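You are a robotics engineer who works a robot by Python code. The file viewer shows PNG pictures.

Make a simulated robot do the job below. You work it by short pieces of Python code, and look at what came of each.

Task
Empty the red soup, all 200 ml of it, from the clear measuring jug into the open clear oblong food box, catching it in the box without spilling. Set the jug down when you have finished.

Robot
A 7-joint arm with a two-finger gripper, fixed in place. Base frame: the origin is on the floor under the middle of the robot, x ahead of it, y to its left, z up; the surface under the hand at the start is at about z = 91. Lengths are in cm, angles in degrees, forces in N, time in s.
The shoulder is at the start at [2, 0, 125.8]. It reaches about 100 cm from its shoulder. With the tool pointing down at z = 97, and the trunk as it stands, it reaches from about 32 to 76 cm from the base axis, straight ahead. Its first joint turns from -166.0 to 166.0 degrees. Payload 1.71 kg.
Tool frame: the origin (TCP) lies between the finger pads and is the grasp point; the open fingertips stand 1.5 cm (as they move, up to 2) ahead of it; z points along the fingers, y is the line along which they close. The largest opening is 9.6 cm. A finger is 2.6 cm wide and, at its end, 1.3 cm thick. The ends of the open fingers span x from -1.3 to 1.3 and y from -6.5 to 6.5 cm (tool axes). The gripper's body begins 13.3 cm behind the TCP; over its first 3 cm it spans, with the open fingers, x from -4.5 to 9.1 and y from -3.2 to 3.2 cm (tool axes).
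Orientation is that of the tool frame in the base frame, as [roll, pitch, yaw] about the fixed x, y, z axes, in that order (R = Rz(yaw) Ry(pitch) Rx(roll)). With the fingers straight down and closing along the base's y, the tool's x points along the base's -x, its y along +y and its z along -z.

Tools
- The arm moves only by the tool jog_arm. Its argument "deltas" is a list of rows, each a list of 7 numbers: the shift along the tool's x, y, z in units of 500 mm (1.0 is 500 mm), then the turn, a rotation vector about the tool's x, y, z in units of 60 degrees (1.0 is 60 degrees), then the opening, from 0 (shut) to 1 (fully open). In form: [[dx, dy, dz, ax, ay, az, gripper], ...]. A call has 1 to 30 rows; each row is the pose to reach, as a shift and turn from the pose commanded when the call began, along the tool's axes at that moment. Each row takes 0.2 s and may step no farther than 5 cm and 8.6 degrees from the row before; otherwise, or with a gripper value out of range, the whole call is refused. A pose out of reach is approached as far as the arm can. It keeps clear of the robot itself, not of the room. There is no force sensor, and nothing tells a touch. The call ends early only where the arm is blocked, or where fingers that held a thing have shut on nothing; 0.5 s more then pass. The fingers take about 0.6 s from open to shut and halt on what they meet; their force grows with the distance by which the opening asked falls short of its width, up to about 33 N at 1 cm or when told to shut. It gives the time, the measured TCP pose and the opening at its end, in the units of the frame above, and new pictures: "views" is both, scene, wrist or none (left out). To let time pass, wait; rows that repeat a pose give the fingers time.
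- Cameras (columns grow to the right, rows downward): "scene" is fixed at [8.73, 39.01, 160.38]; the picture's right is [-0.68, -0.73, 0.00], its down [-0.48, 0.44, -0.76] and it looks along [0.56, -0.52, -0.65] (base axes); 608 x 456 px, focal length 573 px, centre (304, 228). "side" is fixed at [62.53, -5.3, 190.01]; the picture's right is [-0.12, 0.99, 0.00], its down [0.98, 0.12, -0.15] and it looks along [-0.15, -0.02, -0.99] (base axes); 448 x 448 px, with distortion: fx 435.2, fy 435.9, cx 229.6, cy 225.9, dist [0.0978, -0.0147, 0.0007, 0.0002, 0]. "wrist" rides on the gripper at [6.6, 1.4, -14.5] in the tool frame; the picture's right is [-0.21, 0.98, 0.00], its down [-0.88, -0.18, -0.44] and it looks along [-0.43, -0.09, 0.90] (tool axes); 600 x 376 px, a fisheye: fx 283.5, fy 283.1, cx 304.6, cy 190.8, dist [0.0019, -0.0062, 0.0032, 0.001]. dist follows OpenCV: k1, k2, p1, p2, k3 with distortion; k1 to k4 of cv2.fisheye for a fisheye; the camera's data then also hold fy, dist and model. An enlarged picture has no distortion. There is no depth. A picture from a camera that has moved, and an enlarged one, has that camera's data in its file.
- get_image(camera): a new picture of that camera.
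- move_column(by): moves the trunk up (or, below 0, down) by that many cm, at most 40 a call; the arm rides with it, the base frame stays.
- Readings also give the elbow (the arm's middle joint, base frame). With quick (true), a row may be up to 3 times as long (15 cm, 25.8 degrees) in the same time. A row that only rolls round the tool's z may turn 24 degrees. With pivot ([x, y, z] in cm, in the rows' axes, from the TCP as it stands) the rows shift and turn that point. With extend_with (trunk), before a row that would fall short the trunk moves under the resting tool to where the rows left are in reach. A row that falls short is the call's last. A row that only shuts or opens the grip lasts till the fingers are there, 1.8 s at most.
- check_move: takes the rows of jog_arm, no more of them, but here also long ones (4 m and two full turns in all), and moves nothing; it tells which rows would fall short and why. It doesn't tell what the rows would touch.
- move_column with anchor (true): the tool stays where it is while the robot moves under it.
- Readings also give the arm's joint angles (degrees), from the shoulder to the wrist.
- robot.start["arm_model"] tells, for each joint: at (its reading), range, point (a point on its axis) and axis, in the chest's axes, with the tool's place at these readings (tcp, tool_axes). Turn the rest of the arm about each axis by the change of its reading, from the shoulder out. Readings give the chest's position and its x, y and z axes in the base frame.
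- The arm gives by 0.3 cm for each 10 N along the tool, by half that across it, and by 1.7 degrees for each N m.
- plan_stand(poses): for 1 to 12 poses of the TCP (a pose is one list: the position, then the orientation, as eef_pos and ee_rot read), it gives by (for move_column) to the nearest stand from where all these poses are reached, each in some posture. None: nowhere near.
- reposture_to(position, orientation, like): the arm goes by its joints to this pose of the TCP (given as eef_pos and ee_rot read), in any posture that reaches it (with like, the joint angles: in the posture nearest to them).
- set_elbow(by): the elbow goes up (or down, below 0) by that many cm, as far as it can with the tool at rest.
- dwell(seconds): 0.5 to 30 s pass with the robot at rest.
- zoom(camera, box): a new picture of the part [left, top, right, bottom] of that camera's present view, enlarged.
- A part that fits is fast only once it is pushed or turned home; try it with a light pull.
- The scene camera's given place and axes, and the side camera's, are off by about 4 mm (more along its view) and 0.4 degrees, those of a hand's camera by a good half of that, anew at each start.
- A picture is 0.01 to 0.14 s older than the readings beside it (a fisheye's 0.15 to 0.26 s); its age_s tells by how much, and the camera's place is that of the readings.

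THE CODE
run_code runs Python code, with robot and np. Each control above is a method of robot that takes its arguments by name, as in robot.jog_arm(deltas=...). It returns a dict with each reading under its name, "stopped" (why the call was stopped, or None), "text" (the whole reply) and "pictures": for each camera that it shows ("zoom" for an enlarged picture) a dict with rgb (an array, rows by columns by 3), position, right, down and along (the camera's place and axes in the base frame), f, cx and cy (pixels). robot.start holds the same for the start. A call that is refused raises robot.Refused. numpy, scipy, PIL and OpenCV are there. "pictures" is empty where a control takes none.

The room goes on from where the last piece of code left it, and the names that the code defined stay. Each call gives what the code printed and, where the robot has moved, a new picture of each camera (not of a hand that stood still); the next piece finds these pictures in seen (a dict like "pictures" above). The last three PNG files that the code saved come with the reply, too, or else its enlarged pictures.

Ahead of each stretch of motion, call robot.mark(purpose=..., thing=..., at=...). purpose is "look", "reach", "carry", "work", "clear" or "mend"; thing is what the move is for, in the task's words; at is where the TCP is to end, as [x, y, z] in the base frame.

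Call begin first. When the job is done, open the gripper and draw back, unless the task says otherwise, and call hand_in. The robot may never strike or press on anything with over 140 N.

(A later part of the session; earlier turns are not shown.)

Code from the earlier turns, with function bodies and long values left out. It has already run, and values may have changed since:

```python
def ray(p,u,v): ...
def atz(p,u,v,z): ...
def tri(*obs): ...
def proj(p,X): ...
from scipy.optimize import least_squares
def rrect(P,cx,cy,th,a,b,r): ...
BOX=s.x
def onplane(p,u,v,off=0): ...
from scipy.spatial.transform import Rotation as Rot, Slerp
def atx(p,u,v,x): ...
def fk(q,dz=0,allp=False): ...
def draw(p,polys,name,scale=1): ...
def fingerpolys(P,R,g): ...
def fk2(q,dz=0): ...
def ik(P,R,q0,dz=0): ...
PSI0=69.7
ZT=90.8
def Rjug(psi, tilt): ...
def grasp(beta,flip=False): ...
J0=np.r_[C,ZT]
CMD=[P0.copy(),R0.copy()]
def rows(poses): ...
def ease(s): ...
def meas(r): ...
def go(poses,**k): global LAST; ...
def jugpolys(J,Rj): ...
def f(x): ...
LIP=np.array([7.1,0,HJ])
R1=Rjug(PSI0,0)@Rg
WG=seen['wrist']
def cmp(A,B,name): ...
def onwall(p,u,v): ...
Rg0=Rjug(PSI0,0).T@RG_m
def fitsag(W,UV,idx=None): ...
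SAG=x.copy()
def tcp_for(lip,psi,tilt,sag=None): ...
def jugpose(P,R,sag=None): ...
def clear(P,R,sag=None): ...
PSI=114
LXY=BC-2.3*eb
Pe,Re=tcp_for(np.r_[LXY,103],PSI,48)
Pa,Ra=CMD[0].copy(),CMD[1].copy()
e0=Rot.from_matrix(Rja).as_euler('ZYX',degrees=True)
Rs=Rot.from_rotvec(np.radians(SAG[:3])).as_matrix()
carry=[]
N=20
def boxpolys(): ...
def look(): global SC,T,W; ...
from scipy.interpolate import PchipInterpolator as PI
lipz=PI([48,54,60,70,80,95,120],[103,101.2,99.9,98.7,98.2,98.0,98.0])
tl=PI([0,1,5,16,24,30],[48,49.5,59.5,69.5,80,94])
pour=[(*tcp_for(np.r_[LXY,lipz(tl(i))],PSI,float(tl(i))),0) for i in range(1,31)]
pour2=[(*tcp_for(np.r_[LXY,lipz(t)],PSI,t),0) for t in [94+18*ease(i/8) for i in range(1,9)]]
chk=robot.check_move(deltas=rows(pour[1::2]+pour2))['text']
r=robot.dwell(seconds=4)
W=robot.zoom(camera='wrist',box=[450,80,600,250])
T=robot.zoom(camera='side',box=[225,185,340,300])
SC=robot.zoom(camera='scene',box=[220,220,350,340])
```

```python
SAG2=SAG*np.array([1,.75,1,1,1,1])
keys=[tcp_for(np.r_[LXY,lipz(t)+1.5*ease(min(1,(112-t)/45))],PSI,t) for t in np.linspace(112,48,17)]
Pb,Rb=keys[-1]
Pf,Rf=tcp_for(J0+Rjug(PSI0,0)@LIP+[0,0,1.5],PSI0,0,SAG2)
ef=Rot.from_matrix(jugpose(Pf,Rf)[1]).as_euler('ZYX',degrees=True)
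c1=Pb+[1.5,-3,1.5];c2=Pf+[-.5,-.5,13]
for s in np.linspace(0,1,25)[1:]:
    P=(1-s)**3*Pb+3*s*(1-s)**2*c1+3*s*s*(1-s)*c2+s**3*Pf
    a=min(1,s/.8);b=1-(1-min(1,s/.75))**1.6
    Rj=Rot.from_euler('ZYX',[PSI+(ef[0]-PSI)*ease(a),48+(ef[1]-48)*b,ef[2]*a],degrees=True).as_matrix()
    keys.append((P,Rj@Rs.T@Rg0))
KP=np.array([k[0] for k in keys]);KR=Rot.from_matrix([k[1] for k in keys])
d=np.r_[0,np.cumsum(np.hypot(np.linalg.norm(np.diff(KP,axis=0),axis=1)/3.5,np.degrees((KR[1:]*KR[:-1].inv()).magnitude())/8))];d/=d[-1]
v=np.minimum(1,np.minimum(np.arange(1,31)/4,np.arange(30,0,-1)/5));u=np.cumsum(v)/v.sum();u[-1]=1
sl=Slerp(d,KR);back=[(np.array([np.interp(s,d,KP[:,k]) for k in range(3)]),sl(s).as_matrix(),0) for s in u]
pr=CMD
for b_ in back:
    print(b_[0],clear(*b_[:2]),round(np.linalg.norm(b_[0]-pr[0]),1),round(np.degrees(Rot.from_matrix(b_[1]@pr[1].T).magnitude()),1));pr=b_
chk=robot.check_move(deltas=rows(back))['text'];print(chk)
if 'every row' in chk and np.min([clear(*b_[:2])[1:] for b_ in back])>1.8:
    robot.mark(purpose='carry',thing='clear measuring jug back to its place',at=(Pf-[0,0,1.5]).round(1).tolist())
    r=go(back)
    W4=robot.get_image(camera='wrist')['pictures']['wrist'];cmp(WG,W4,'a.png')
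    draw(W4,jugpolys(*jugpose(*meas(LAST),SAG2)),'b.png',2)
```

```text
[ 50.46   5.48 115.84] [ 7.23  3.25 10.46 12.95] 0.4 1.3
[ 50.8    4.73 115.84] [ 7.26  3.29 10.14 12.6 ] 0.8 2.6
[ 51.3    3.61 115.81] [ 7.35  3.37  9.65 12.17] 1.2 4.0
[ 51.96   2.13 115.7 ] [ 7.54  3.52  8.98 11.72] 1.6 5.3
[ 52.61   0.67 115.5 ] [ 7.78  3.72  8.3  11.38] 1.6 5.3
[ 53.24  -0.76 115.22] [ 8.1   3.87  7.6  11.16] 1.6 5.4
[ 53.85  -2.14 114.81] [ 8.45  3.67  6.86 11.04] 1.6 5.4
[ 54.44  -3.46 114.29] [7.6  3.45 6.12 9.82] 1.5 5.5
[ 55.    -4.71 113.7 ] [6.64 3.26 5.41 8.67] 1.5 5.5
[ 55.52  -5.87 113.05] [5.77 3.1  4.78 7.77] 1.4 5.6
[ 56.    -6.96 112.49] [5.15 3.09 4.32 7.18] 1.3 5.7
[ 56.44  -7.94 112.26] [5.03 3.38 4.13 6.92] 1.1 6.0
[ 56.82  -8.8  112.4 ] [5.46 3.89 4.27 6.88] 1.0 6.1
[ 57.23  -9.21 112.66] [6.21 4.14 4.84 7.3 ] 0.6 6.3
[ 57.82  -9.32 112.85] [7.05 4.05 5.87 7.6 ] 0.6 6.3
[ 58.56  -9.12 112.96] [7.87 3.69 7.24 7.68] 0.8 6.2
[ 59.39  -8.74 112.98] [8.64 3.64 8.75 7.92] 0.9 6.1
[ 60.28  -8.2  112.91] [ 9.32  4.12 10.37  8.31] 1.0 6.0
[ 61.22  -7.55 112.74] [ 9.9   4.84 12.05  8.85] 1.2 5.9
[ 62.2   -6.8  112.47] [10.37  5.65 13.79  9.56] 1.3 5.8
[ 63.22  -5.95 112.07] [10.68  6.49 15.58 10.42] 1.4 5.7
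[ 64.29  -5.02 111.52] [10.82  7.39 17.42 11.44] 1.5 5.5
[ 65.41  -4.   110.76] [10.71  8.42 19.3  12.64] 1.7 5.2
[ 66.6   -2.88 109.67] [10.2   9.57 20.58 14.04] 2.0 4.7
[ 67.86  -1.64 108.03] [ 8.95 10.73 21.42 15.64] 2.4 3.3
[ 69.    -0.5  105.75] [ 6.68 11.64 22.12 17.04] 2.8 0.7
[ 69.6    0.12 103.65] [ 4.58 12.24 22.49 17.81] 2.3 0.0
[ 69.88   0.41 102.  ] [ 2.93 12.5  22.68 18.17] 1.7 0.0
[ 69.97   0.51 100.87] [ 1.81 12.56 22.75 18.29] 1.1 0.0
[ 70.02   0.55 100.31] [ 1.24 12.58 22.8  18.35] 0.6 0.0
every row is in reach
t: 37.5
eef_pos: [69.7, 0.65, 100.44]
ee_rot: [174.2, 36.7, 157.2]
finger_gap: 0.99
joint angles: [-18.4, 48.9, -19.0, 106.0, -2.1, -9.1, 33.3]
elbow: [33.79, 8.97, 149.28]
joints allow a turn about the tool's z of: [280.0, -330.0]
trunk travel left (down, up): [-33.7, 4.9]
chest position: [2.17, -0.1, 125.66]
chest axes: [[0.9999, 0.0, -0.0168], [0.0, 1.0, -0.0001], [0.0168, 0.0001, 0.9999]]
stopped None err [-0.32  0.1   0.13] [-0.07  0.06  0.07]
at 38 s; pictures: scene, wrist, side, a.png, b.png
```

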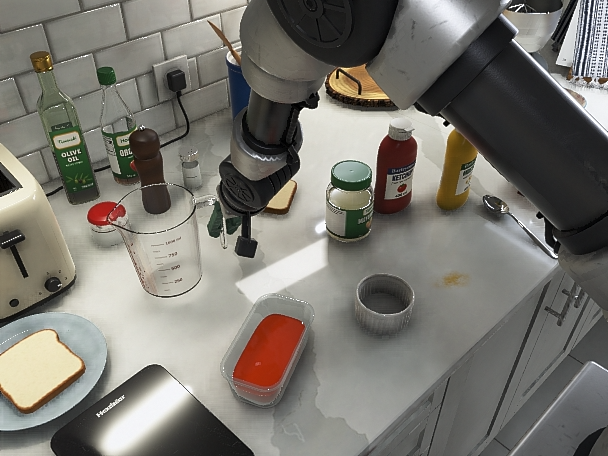

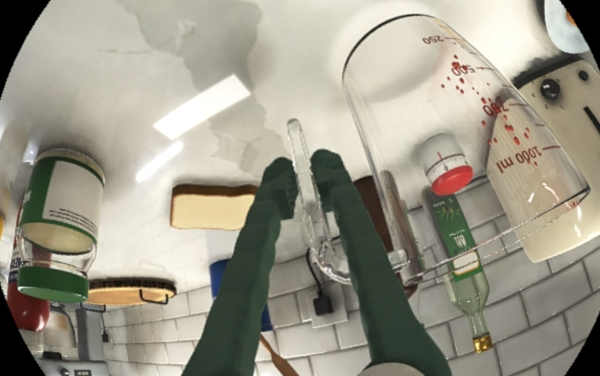

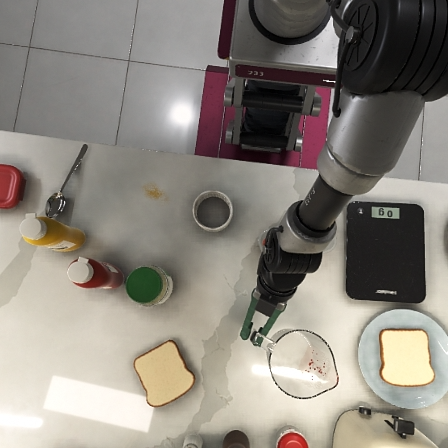

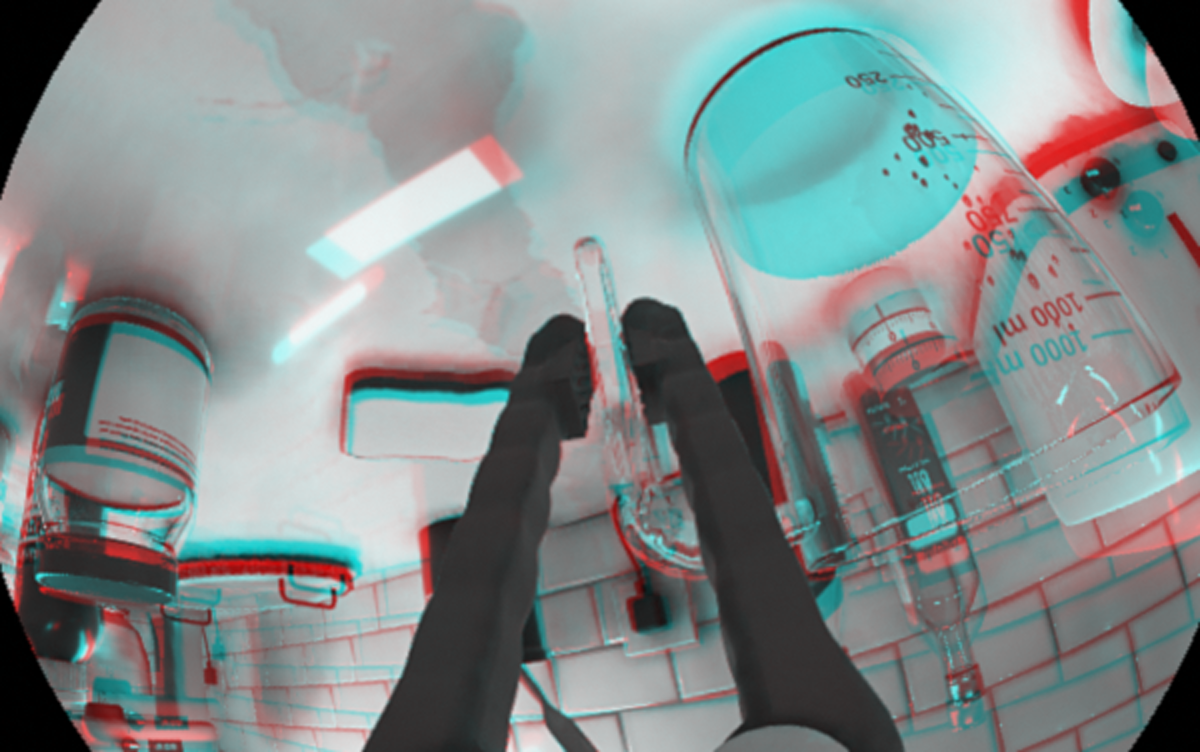

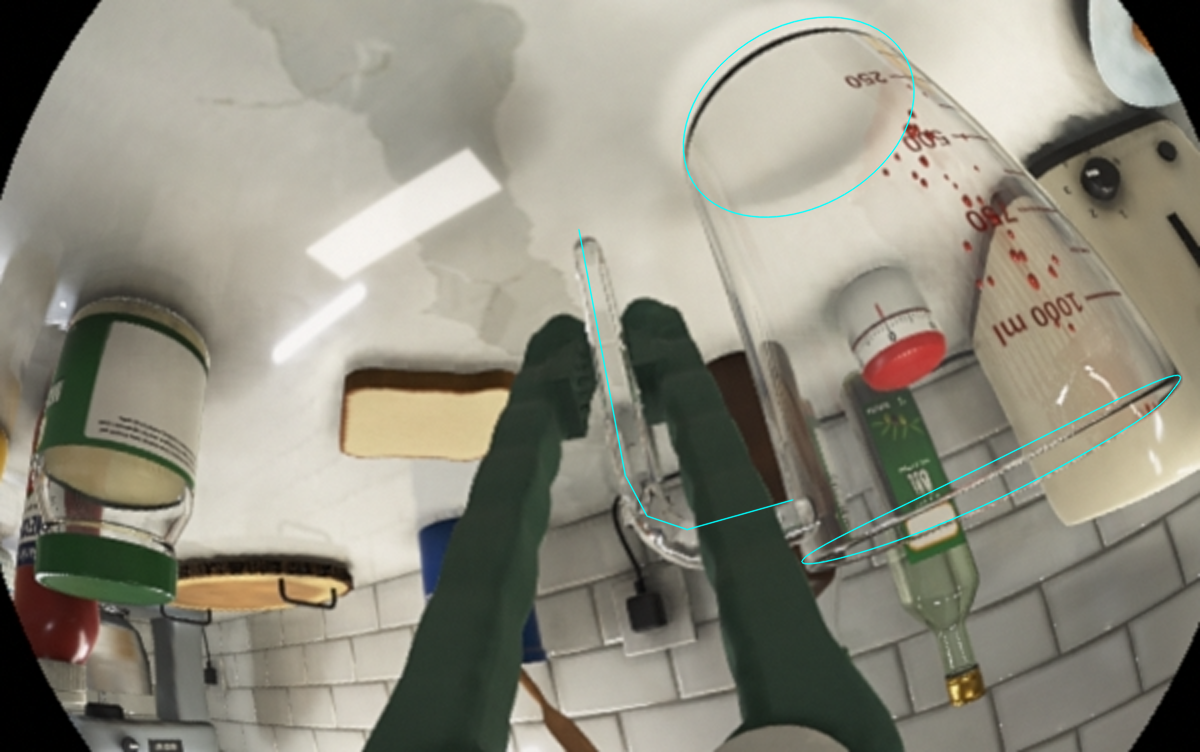

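```python
Pa,Ra=CMD[0].copy(),CMD[1].copy();Pd=Pa-[0,0,1.85]
Rd=Slerp([0,1],Rot.from_matrix([Ra,R1]))(.25).as_matrix();sl=Slerp([0,1],Rot.from_matrix([Ra,Rd]))
robot.mark(purpose='carry',thing='clear measuring jug onto the counter',at=Pd.round(1).tolist())
r=go([(Pa+(Pd-Pa)*ease(i/5),sl(ease(i/5)).as_matrix(),0) for i in range(1,6)])
Pout=Pd-R1[:,2]*14+[0,0,6]
robot.mark(purpose='clear',thing='clear measuring jug',at=Pout.round(1).tolist())
r=go([(Pd,Rd,.31)])
W=robot.zoom(camera='wrist',box=[230,85,400,295]);T=robot.zoom(camera='side',box=[235,305,350,420]);SC=robot.zoom(camera='scene',box=[95,170,245,320])
```

```text
t: 38.7
eef_pos: [69.73, 0.57, 98.69]
ee_rot: [174.4, 37.1, 157.0]
finger_gap: 0.97
joint angles: [-19.3, 51.4, -19.8, 105.6, -1.0, -11.0, 33.7]
elbow: [34.27, 9.75, 148.14]
joints allow a turn about the tool's z of: [280.0, -330.0]
trunk travel left (down, up): [-33.7, 4.9]
chest position: [2.15, -0.13, 125.67]
chest axes: [[0.9999, 0.0, -0.0166], [0.0, 1.0, 0.0002], [0.0166, -0.0002, 0.9999]]
stopped None err [-0.29  0.02  0.23] [ 0.43 -0.24 -0.  ]
t: 39.4
eef_pos: [69.7, 0.67, 98.61]
ee_rot: [175.0, 36.8, 157.4]
finger_gap: 2.93
joint angles: [-19.8, 51.7, -20.2, 105.4, -0.8, -10.4, 33.7]
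elbow: [34.33, 10.31, 147.86]
joints allow a turn about the tool's z of: [280.0, -330.0]
trunk travel left (down, up): [-33.7, 4.9]
chest position: [2.15, -0.13, 125.66]
chest axes: [[0.9999, 0.0, -0.0166], [0.0, 1.0, 0.0002], [0.0166, -0.0002, 0.9999]]
stopped None err [-0.32  0.12  0.15] [0.11 0.22 0.04]
at 39 s; pictures: scene, wrist, side, 059_zoom.png, 060_zoom.png, 061_zoom.png
```

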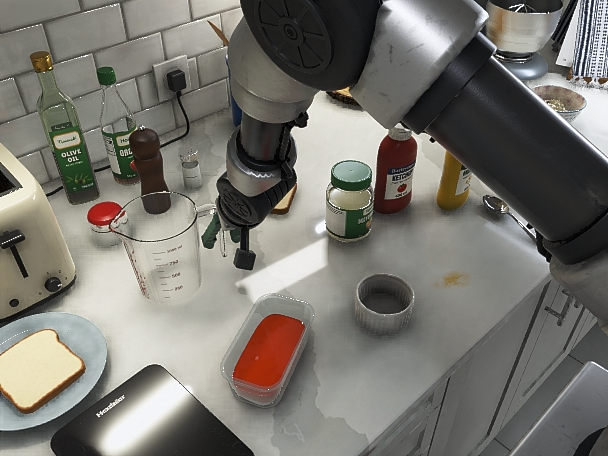

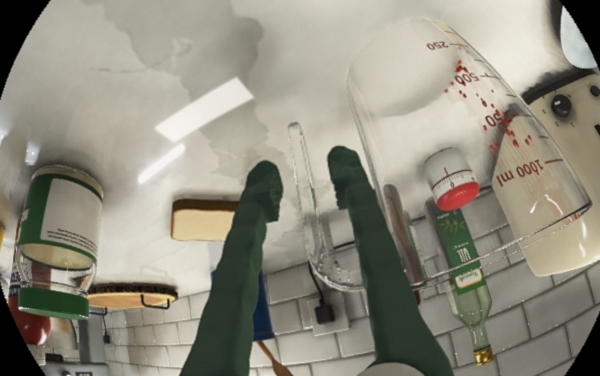

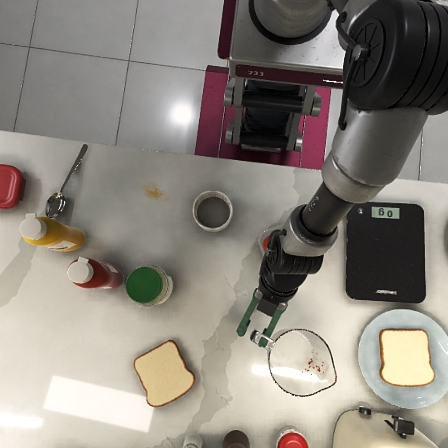

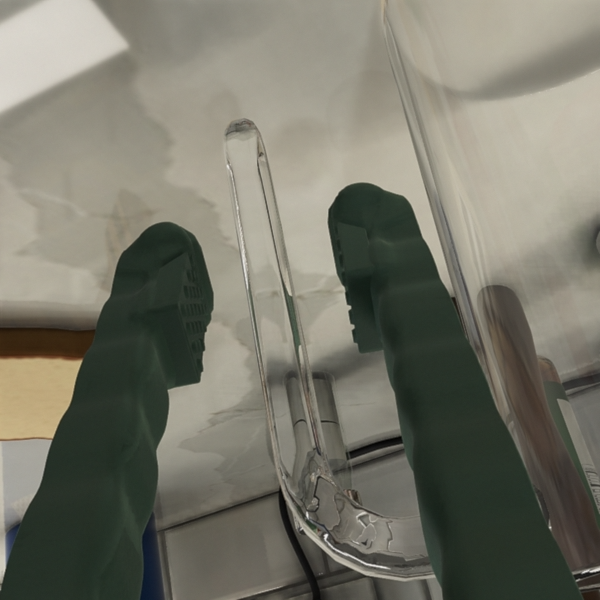

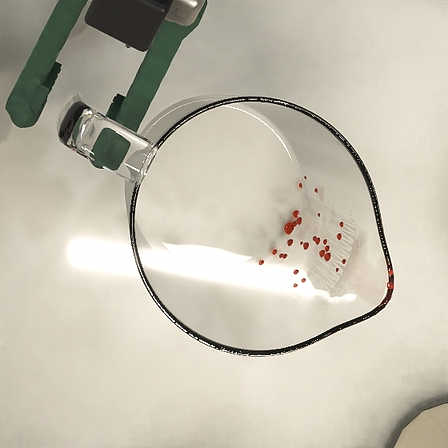

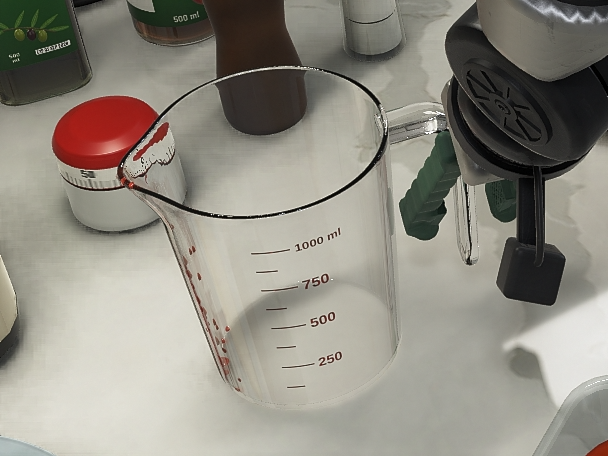

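```python
zt=R1[:,2];ps=[];N=11
for i in range(1,N+1):
    s=ease(i/N);dist=14*s;k=max(0,(dist-6)/8)
    ps.append((Pd-zt*dist+np.array([0,0,6])*k*k,Rd,.31+.69*max(0,min(1,(dist-10)/4))))
robot.mark(purpose='clear',thing='clear measuring jug',at=ps[-1][0].round(1).tolist())
r=go(ps)
A=robot.zoom(camera='scene',box=[170,240,410,430])['pictures']['zoom']
B=robot.zoom(camera='scene',box=[195,280,355,420])['pictures']['zoom']
D=robot.zoom(camera='scene',box=[95,170,245,320])['pictures']['zoom']
```

```text
t: 42.0
eef_pos: [61.53, 3.55, 115.34]
ee_rot: [174.7, 36.9, 157.2]
finger_gap: 9.58
joint angles: [-37.4, 26.9, -34.4, 119.7, 0.1, 2.0, 31.8]
elbow: [20.25, 11.08, 160.12]
joints allow a turn about the tool's z of: [210.0, -280.0]
trunk travel left (down, up): [-33.7, 4.9]
chest position: [2.15, -0.09, 125.66]
chest axes: [[0.9999, 0.0, -0.0167], [0.0, 1.0, -0.0001], [0.0167, 0.0001, 0.9999]]
stopped None err [-0.29  0.32 -0.15] [0.29 0.03 0.02]
at 42 s; pictures: scene, wrist, side, 064_zoom.png, 065_zoom.png, 066_zoom.png
```

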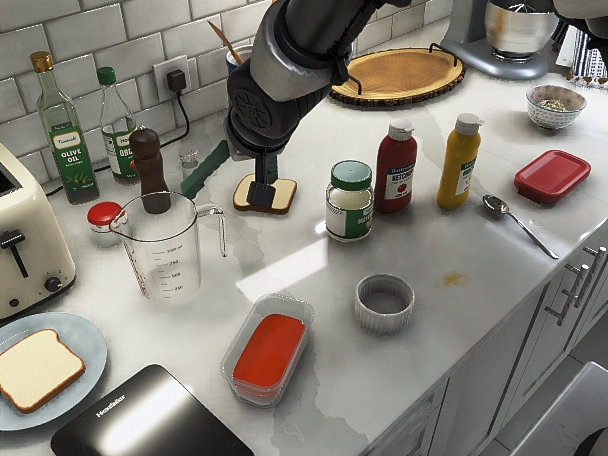

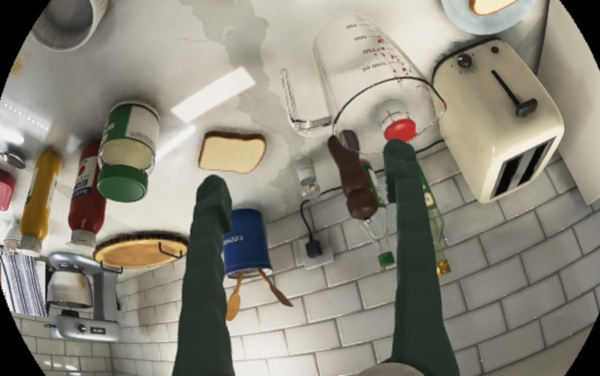

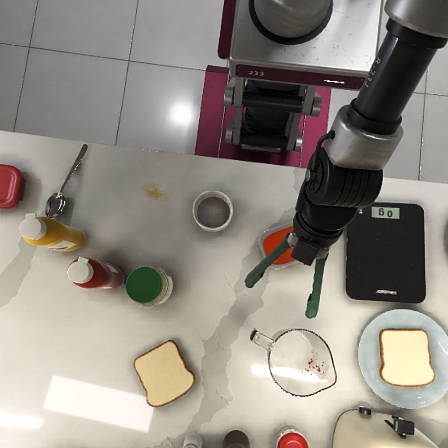

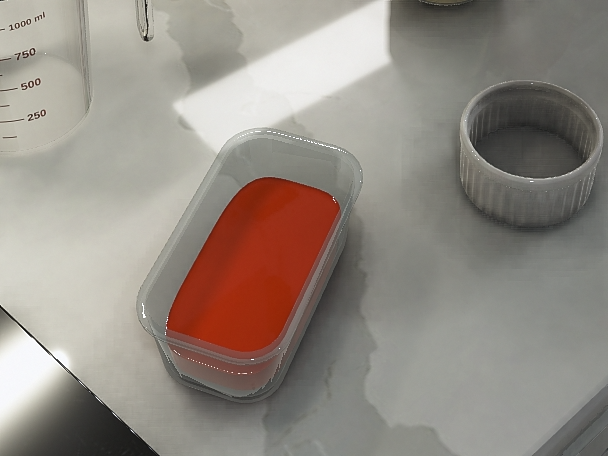

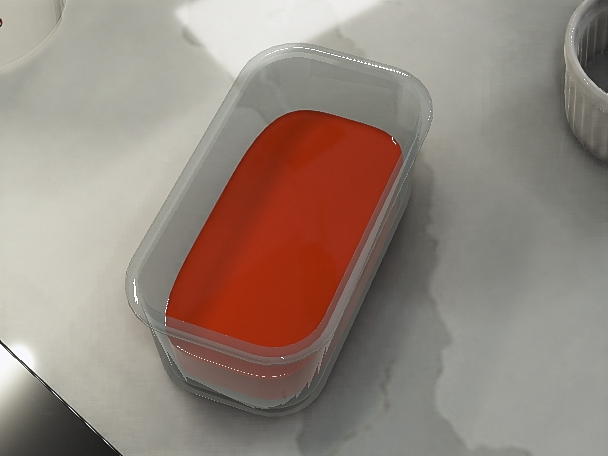

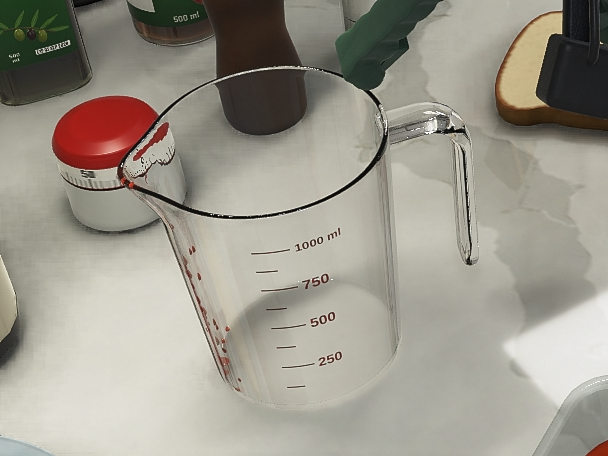

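```python
pts=[(300,110),(340,117),(385,131),(400,150),(375,210),(345,277),(322,325),(300,343),(168,300),(190,250),(225,188),(258,138),(278,117)]
pts=[pts[i] for i in (0,1,2,3,8,9,10,11,12)]+[(180,350),(220,365),(270,377),(305,366)]
s=least_squares(lambda x:rrect(np.array([atz(B,u,v,x[3]) for u,v in pts]),*BOX[:3],*x[:3]),[7,3.6,1.8,93.3])
a_,b_,r_,z_=s.x;area=4*a_*b_-(4-np.pi)*r_**2;print(s.x,'area',area,'volume about',area*.93*(z_-ZT-.2))
```

```text
[ 7.11  3.5   2.2  93.16] area 95.20985906530701 volume about 190.88783374550783
at 42 s; pictures: none, as the robot has not moved
```

Request:
hand_in()

```text
Handed in.
```

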